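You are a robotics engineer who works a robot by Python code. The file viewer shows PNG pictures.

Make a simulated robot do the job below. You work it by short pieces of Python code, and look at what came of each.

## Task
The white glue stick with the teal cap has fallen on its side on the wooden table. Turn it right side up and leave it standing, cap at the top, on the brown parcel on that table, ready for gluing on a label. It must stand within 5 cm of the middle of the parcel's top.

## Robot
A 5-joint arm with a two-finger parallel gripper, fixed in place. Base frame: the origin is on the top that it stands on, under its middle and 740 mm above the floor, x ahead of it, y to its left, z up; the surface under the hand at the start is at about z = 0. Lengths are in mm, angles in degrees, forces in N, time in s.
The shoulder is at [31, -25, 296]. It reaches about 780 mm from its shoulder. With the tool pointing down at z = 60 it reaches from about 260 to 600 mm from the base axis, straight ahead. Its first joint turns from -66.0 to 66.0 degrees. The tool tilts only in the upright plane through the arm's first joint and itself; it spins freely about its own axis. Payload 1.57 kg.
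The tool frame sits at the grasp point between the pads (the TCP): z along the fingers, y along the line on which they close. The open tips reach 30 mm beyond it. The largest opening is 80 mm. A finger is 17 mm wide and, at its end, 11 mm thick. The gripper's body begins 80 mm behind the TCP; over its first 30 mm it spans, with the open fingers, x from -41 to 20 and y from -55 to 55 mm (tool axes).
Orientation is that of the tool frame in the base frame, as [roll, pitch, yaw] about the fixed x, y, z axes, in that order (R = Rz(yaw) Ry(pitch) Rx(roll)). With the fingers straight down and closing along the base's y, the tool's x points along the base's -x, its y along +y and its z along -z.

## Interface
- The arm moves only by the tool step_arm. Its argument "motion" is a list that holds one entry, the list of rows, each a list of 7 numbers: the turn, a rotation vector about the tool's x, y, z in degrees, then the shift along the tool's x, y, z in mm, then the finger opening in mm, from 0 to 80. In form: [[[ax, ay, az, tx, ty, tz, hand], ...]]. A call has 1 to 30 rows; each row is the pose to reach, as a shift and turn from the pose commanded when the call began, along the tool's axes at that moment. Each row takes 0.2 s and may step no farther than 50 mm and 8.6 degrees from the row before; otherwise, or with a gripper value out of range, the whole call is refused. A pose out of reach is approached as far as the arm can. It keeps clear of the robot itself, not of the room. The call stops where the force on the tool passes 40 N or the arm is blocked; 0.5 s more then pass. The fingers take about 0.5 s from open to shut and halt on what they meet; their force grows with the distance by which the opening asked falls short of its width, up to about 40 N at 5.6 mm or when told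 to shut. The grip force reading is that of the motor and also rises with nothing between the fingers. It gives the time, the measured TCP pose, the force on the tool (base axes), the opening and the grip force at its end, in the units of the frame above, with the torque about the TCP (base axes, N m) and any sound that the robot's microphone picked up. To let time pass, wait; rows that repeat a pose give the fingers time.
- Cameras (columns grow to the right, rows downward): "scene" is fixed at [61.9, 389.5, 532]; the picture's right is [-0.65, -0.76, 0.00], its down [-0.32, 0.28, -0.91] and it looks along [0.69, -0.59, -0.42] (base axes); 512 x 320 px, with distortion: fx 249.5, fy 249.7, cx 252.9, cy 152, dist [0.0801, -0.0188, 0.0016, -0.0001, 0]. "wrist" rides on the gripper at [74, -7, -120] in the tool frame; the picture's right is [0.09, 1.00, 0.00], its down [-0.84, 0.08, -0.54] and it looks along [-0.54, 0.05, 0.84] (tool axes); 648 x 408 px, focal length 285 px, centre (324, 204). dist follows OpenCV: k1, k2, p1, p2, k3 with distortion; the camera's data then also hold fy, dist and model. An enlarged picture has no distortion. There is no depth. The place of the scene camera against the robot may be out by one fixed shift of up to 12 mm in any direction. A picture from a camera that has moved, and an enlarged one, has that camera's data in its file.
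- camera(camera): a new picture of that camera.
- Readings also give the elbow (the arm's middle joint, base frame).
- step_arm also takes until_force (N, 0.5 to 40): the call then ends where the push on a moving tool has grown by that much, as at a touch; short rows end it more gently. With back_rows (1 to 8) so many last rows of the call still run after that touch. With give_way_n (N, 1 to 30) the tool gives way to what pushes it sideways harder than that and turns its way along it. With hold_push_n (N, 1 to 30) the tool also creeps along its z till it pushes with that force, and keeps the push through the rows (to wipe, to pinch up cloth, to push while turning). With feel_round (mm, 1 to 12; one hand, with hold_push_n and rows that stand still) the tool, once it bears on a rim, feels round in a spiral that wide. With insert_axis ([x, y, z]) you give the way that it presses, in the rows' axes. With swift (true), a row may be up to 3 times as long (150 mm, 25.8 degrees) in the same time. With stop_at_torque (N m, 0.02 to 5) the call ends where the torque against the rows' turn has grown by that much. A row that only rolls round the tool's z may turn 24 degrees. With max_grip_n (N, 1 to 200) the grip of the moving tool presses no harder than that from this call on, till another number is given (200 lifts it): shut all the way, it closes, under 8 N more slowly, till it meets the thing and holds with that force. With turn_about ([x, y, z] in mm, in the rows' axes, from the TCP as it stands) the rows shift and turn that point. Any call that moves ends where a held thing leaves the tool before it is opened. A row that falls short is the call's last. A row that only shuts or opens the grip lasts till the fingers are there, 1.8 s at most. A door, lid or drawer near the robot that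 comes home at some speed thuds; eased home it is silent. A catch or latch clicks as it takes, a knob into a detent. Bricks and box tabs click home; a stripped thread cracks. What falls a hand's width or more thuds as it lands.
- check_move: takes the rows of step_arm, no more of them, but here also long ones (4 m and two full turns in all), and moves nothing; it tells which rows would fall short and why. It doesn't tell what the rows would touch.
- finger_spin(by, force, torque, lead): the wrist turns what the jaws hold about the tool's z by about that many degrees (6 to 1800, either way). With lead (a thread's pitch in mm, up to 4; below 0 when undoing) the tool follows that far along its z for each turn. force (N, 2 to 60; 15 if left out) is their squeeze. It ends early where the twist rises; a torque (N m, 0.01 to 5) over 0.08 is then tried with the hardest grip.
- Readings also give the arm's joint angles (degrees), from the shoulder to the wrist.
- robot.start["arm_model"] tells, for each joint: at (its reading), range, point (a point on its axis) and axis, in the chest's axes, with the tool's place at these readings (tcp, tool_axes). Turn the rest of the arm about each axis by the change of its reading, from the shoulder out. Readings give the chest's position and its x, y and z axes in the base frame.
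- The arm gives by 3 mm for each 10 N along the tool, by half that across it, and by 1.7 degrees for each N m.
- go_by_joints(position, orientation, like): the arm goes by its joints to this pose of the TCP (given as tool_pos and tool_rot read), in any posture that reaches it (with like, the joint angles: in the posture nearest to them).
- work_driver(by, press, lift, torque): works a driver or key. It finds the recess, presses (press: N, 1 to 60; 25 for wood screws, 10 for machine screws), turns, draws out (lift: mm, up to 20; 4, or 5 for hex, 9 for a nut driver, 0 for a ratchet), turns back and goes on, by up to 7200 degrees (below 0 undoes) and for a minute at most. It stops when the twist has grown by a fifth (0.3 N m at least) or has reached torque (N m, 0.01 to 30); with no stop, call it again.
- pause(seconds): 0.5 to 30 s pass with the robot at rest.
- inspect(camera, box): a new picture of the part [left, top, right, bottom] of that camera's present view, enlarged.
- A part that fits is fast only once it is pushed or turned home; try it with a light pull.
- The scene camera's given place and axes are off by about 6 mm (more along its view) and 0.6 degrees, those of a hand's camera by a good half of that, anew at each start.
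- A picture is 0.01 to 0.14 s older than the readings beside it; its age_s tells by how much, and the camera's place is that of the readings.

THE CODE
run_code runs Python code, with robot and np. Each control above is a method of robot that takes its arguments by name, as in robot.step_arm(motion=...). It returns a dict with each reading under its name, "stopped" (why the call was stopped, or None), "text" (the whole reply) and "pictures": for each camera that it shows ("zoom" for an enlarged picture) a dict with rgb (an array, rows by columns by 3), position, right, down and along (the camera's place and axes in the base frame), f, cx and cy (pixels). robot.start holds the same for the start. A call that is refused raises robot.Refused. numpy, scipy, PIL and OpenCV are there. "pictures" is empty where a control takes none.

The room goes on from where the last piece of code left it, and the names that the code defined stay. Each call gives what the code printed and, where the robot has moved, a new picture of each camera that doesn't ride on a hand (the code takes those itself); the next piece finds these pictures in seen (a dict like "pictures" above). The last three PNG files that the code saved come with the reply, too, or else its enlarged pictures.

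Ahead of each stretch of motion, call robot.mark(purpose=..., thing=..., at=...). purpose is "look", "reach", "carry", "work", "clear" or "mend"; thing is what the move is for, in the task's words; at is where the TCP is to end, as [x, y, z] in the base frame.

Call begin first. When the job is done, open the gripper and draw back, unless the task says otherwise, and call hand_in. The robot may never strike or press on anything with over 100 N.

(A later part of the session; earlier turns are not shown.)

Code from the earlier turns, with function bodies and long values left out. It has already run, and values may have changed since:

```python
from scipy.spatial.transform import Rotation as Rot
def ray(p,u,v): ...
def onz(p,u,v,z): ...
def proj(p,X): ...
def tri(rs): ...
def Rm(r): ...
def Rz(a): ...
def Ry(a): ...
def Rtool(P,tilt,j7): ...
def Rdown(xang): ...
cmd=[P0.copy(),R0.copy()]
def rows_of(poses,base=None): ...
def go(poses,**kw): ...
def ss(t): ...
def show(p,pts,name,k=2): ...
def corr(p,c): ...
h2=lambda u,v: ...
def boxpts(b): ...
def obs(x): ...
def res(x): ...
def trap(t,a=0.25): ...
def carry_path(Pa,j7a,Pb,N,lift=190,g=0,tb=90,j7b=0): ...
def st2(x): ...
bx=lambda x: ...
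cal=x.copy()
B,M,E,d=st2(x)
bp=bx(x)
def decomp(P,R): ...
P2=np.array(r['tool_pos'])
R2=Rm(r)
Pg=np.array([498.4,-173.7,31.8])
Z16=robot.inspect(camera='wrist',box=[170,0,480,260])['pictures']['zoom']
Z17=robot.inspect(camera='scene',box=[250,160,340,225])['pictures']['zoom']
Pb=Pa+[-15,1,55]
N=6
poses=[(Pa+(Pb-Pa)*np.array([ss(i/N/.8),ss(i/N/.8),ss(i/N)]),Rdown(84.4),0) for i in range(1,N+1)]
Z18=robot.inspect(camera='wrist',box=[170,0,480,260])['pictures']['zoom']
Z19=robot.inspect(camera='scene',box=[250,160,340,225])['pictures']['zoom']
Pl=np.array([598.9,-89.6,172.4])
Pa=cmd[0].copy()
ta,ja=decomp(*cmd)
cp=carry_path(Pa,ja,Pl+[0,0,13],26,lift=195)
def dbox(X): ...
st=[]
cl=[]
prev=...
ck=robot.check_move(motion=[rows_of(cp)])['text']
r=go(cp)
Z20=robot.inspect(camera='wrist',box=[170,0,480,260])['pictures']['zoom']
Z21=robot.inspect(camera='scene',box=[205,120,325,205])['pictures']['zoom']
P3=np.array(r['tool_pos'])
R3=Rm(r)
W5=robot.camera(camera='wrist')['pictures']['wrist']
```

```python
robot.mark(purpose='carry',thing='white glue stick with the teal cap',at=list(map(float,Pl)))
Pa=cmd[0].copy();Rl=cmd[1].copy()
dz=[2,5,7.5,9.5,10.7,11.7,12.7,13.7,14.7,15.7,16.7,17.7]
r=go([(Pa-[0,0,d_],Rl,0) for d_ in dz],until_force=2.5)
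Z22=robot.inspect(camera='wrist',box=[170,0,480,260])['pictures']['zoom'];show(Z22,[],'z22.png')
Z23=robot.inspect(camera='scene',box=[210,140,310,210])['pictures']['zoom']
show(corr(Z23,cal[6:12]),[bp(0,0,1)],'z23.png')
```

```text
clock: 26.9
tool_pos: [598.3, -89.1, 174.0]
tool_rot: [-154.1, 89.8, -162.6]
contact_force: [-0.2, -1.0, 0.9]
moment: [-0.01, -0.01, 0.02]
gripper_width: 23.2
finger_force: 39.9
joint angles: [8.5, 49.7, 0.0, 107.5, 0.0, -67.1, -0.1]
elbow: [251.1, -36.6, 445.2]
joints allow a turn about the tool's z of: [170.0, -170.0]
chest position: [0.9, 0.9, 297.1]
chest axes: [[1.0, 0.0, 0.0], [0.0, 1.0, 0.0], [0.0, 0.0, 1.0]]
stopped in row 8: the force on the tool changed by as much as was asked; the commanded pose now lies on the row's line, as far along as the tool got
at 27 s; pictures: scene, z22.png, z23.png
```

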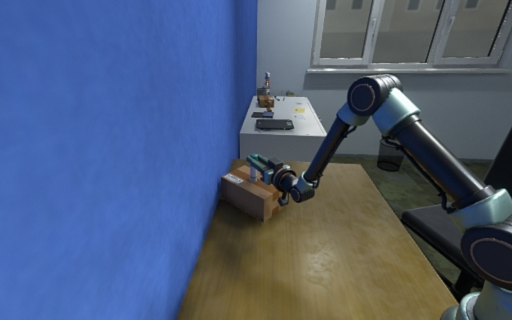

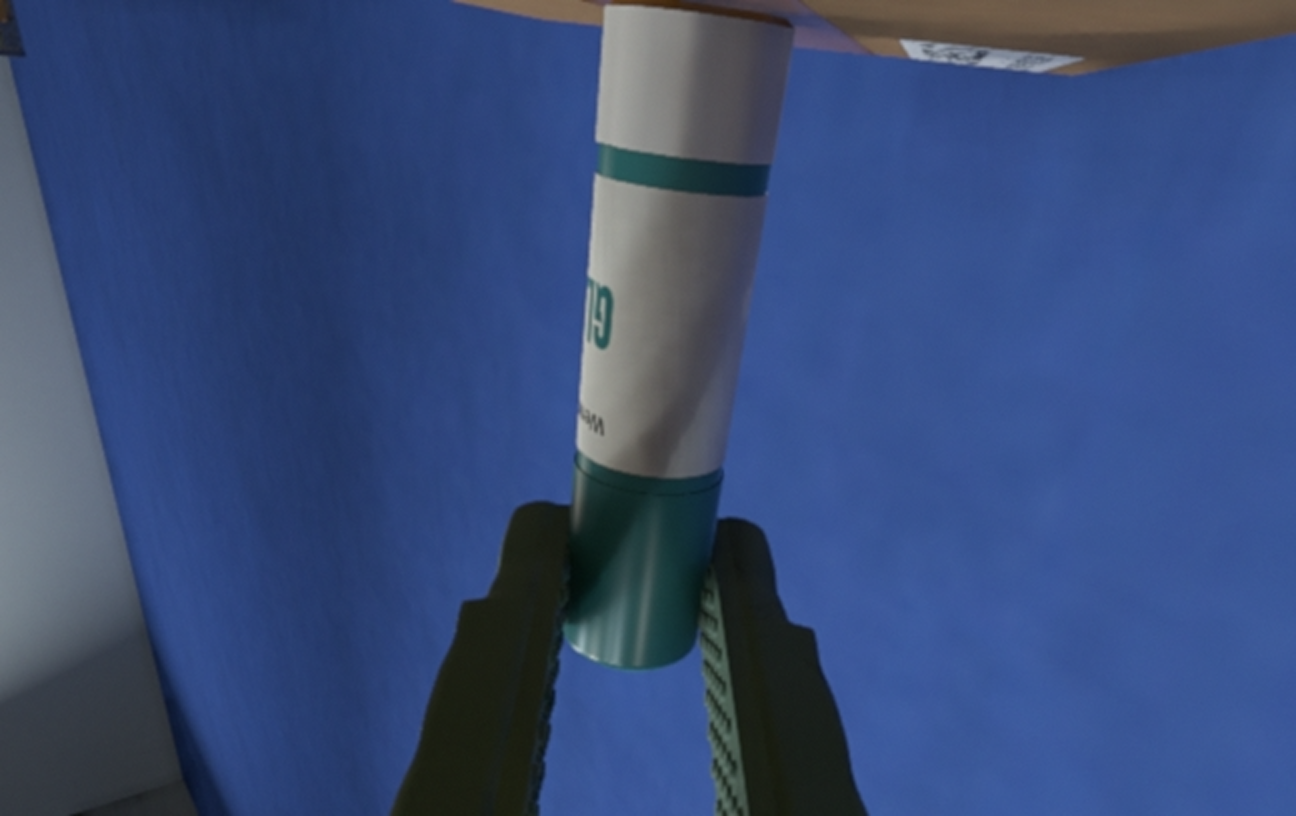

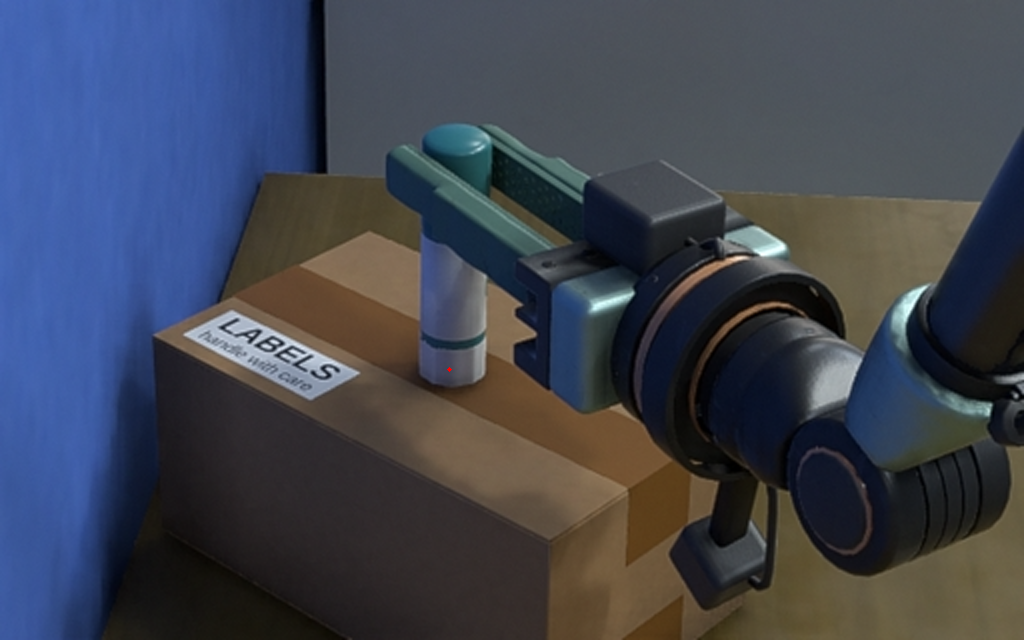

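```python
Z24=robot.inspect(camera='wrist',box=[285,0,395,60])['pictures']['zoom'];show(Z24,[],'z24.png')
Z25=robot.inspect(camera='scene',box=[232,160,277,190])['pictures']['zoom'];show(Z25,[],'z25.png')
qw=corr(Z22,cal[:6]);o,d_=ray(qw,*h2(1078,75));c=bp(1,1,1);t=np.linalg.norm((c-o)[:2])/np.linalg.norm(d_[:2]);print(o+t*d_,c)
print(np.array(r['tool_pos'])+Rm(r)@[83.7,0,18.4])
```

```text
[710.93 -23.4   89.13] [710.16 -20.32  88.7 ]
[616.22 -91.91  90.24]
at 27 s; pictures: z24.png, z25.png
```

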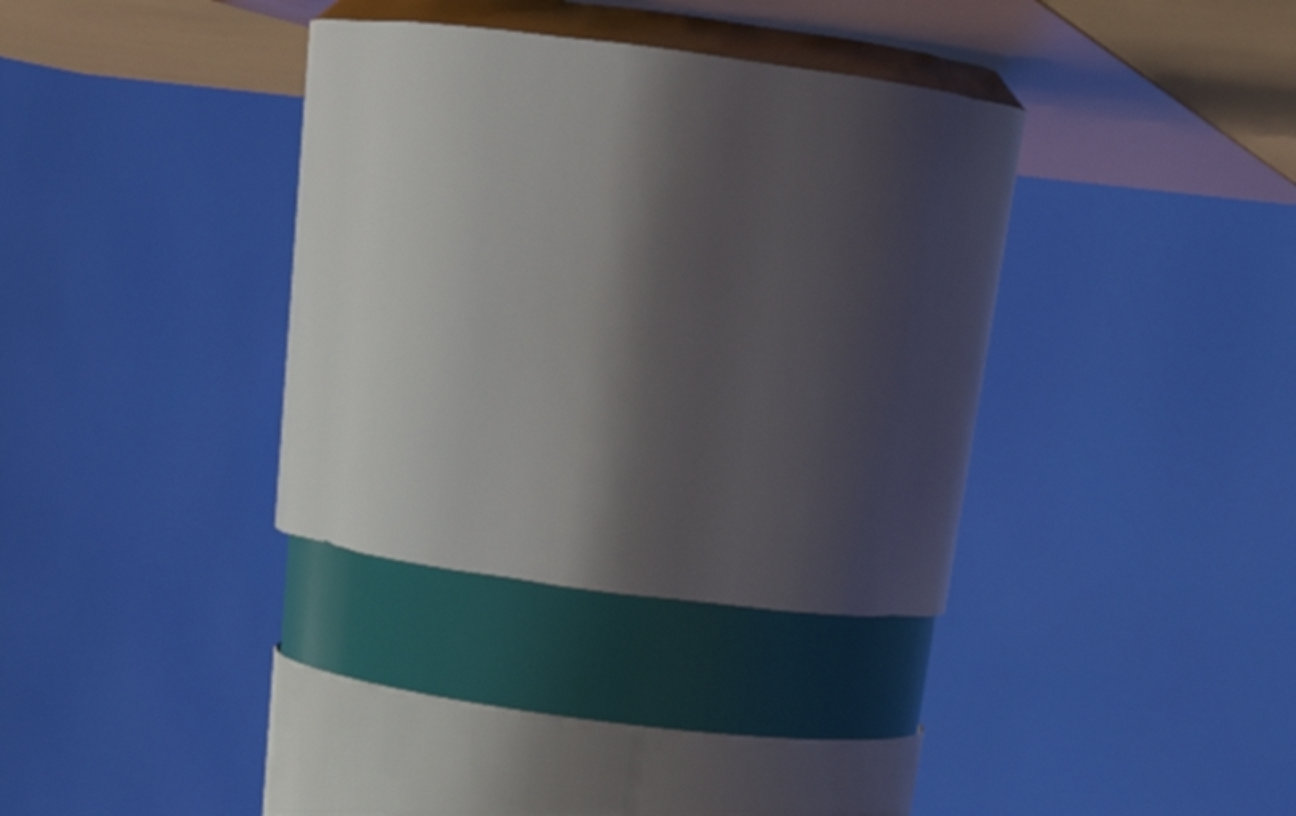

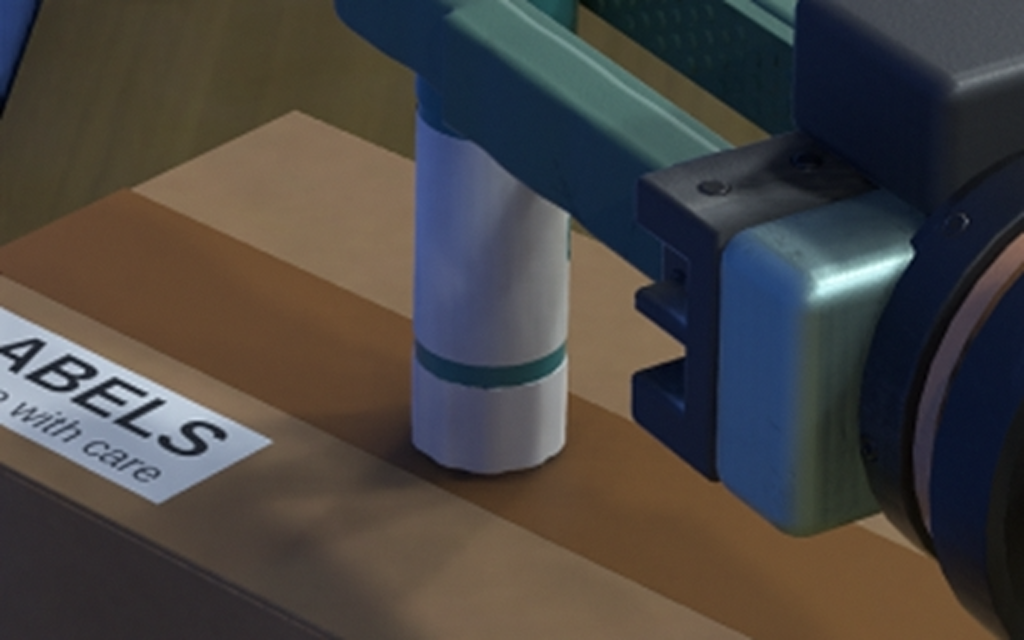

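```python
Pa=cmd[0].copy();Rl=cmd[1].copy()
Pe=Pa+Rl@[-55,0,-85]
robot.mark(purpose='clear',thing='white glue stick with the teal cap',at=list(map(float,Pe)))
poses=[(Pa,Rl,g) for g in (27,34,46,58)]
N=9
poses+=[(Pa+Rl@[-55*ss((i/N-.15)/.85),0,-85*ss(i/N)],Rl,min(80,58+8*i)) for i in range(1,N+1)]
ck=robot.check_move(motion=[rows_of(poses)])['text'];print(ck);assert 'every row' in ck
r=go(poses)
Z26=robot.inspect(camera='scene',box=[205,140,325,225])['pictures']['zoom']
show(corr(Z26,cal[6:12]),[bp(0,0,1),bp(0,0,1)+[0,0,97]]+[bp(i,j,1) for i in(-1,1) for j in(-1,1)],'z26.png')
W6=robot.camera(camera='wrist')['pictures']['wrist'];show(W6,[],'w6.png',1)
```

```text
every row is in reach
clock: 30.1
tool_pos: [514.0, -77.1, 230.4]
tool_rot: [-163.2, 89.8, -171.9]
contact_force: [0.4, -0.5, -0.1]
moment: [0.01, -0.01, 0.01]
gripper_width: 79.8
finger_force: 0.0
joint angles: [8.5, 29.1, 0.0, 132.4, 0.0, -71.2, -0.1]
elbow: [182.2, -24.6, 511.5]
joints allow a turn about the tool's z of: [170.0, -170.0]
chest position: [0.9, 0.9, 297.1]
chest axes: [[1.0, 0.0, 0.0], [0.0, 1.0, 0.0], [0.0, 0.0, 1.0]]
at 30 s; pictures: scene, z26.png, w6.png
```

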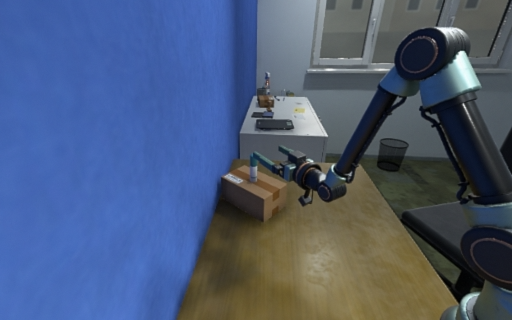

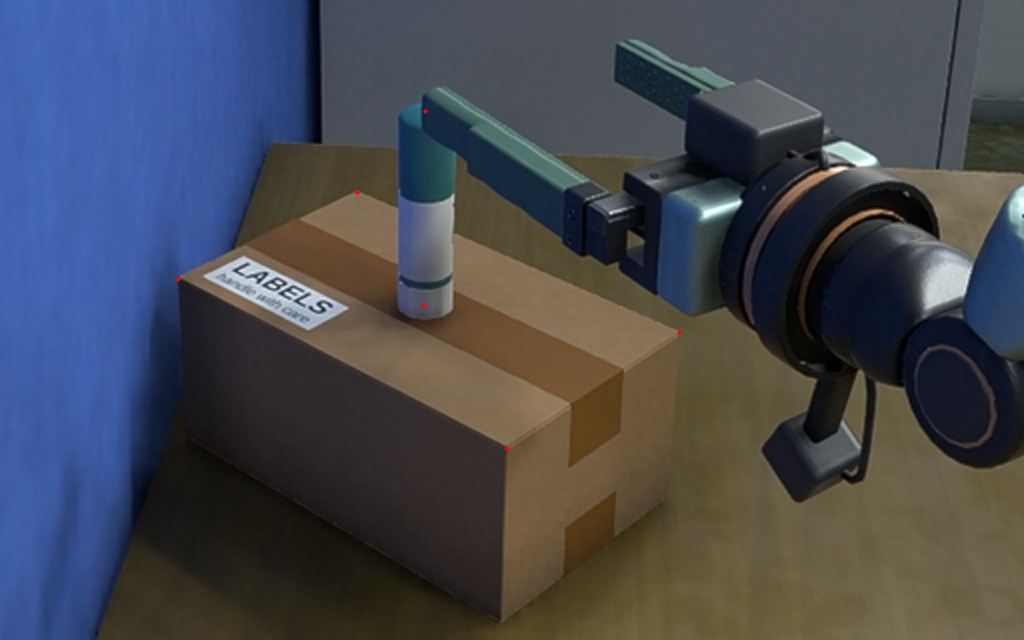

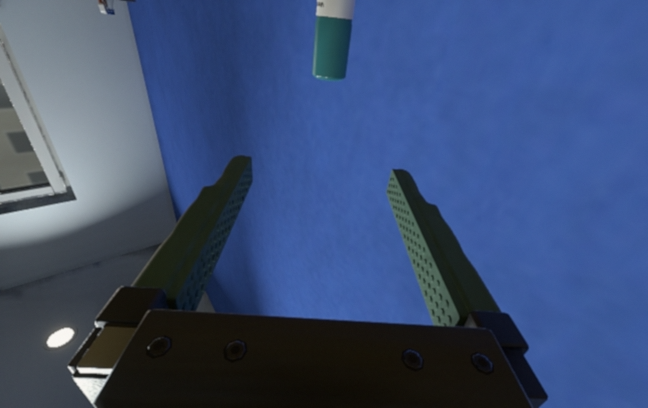

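Request:
hand_in()

```text
Handed in.
```

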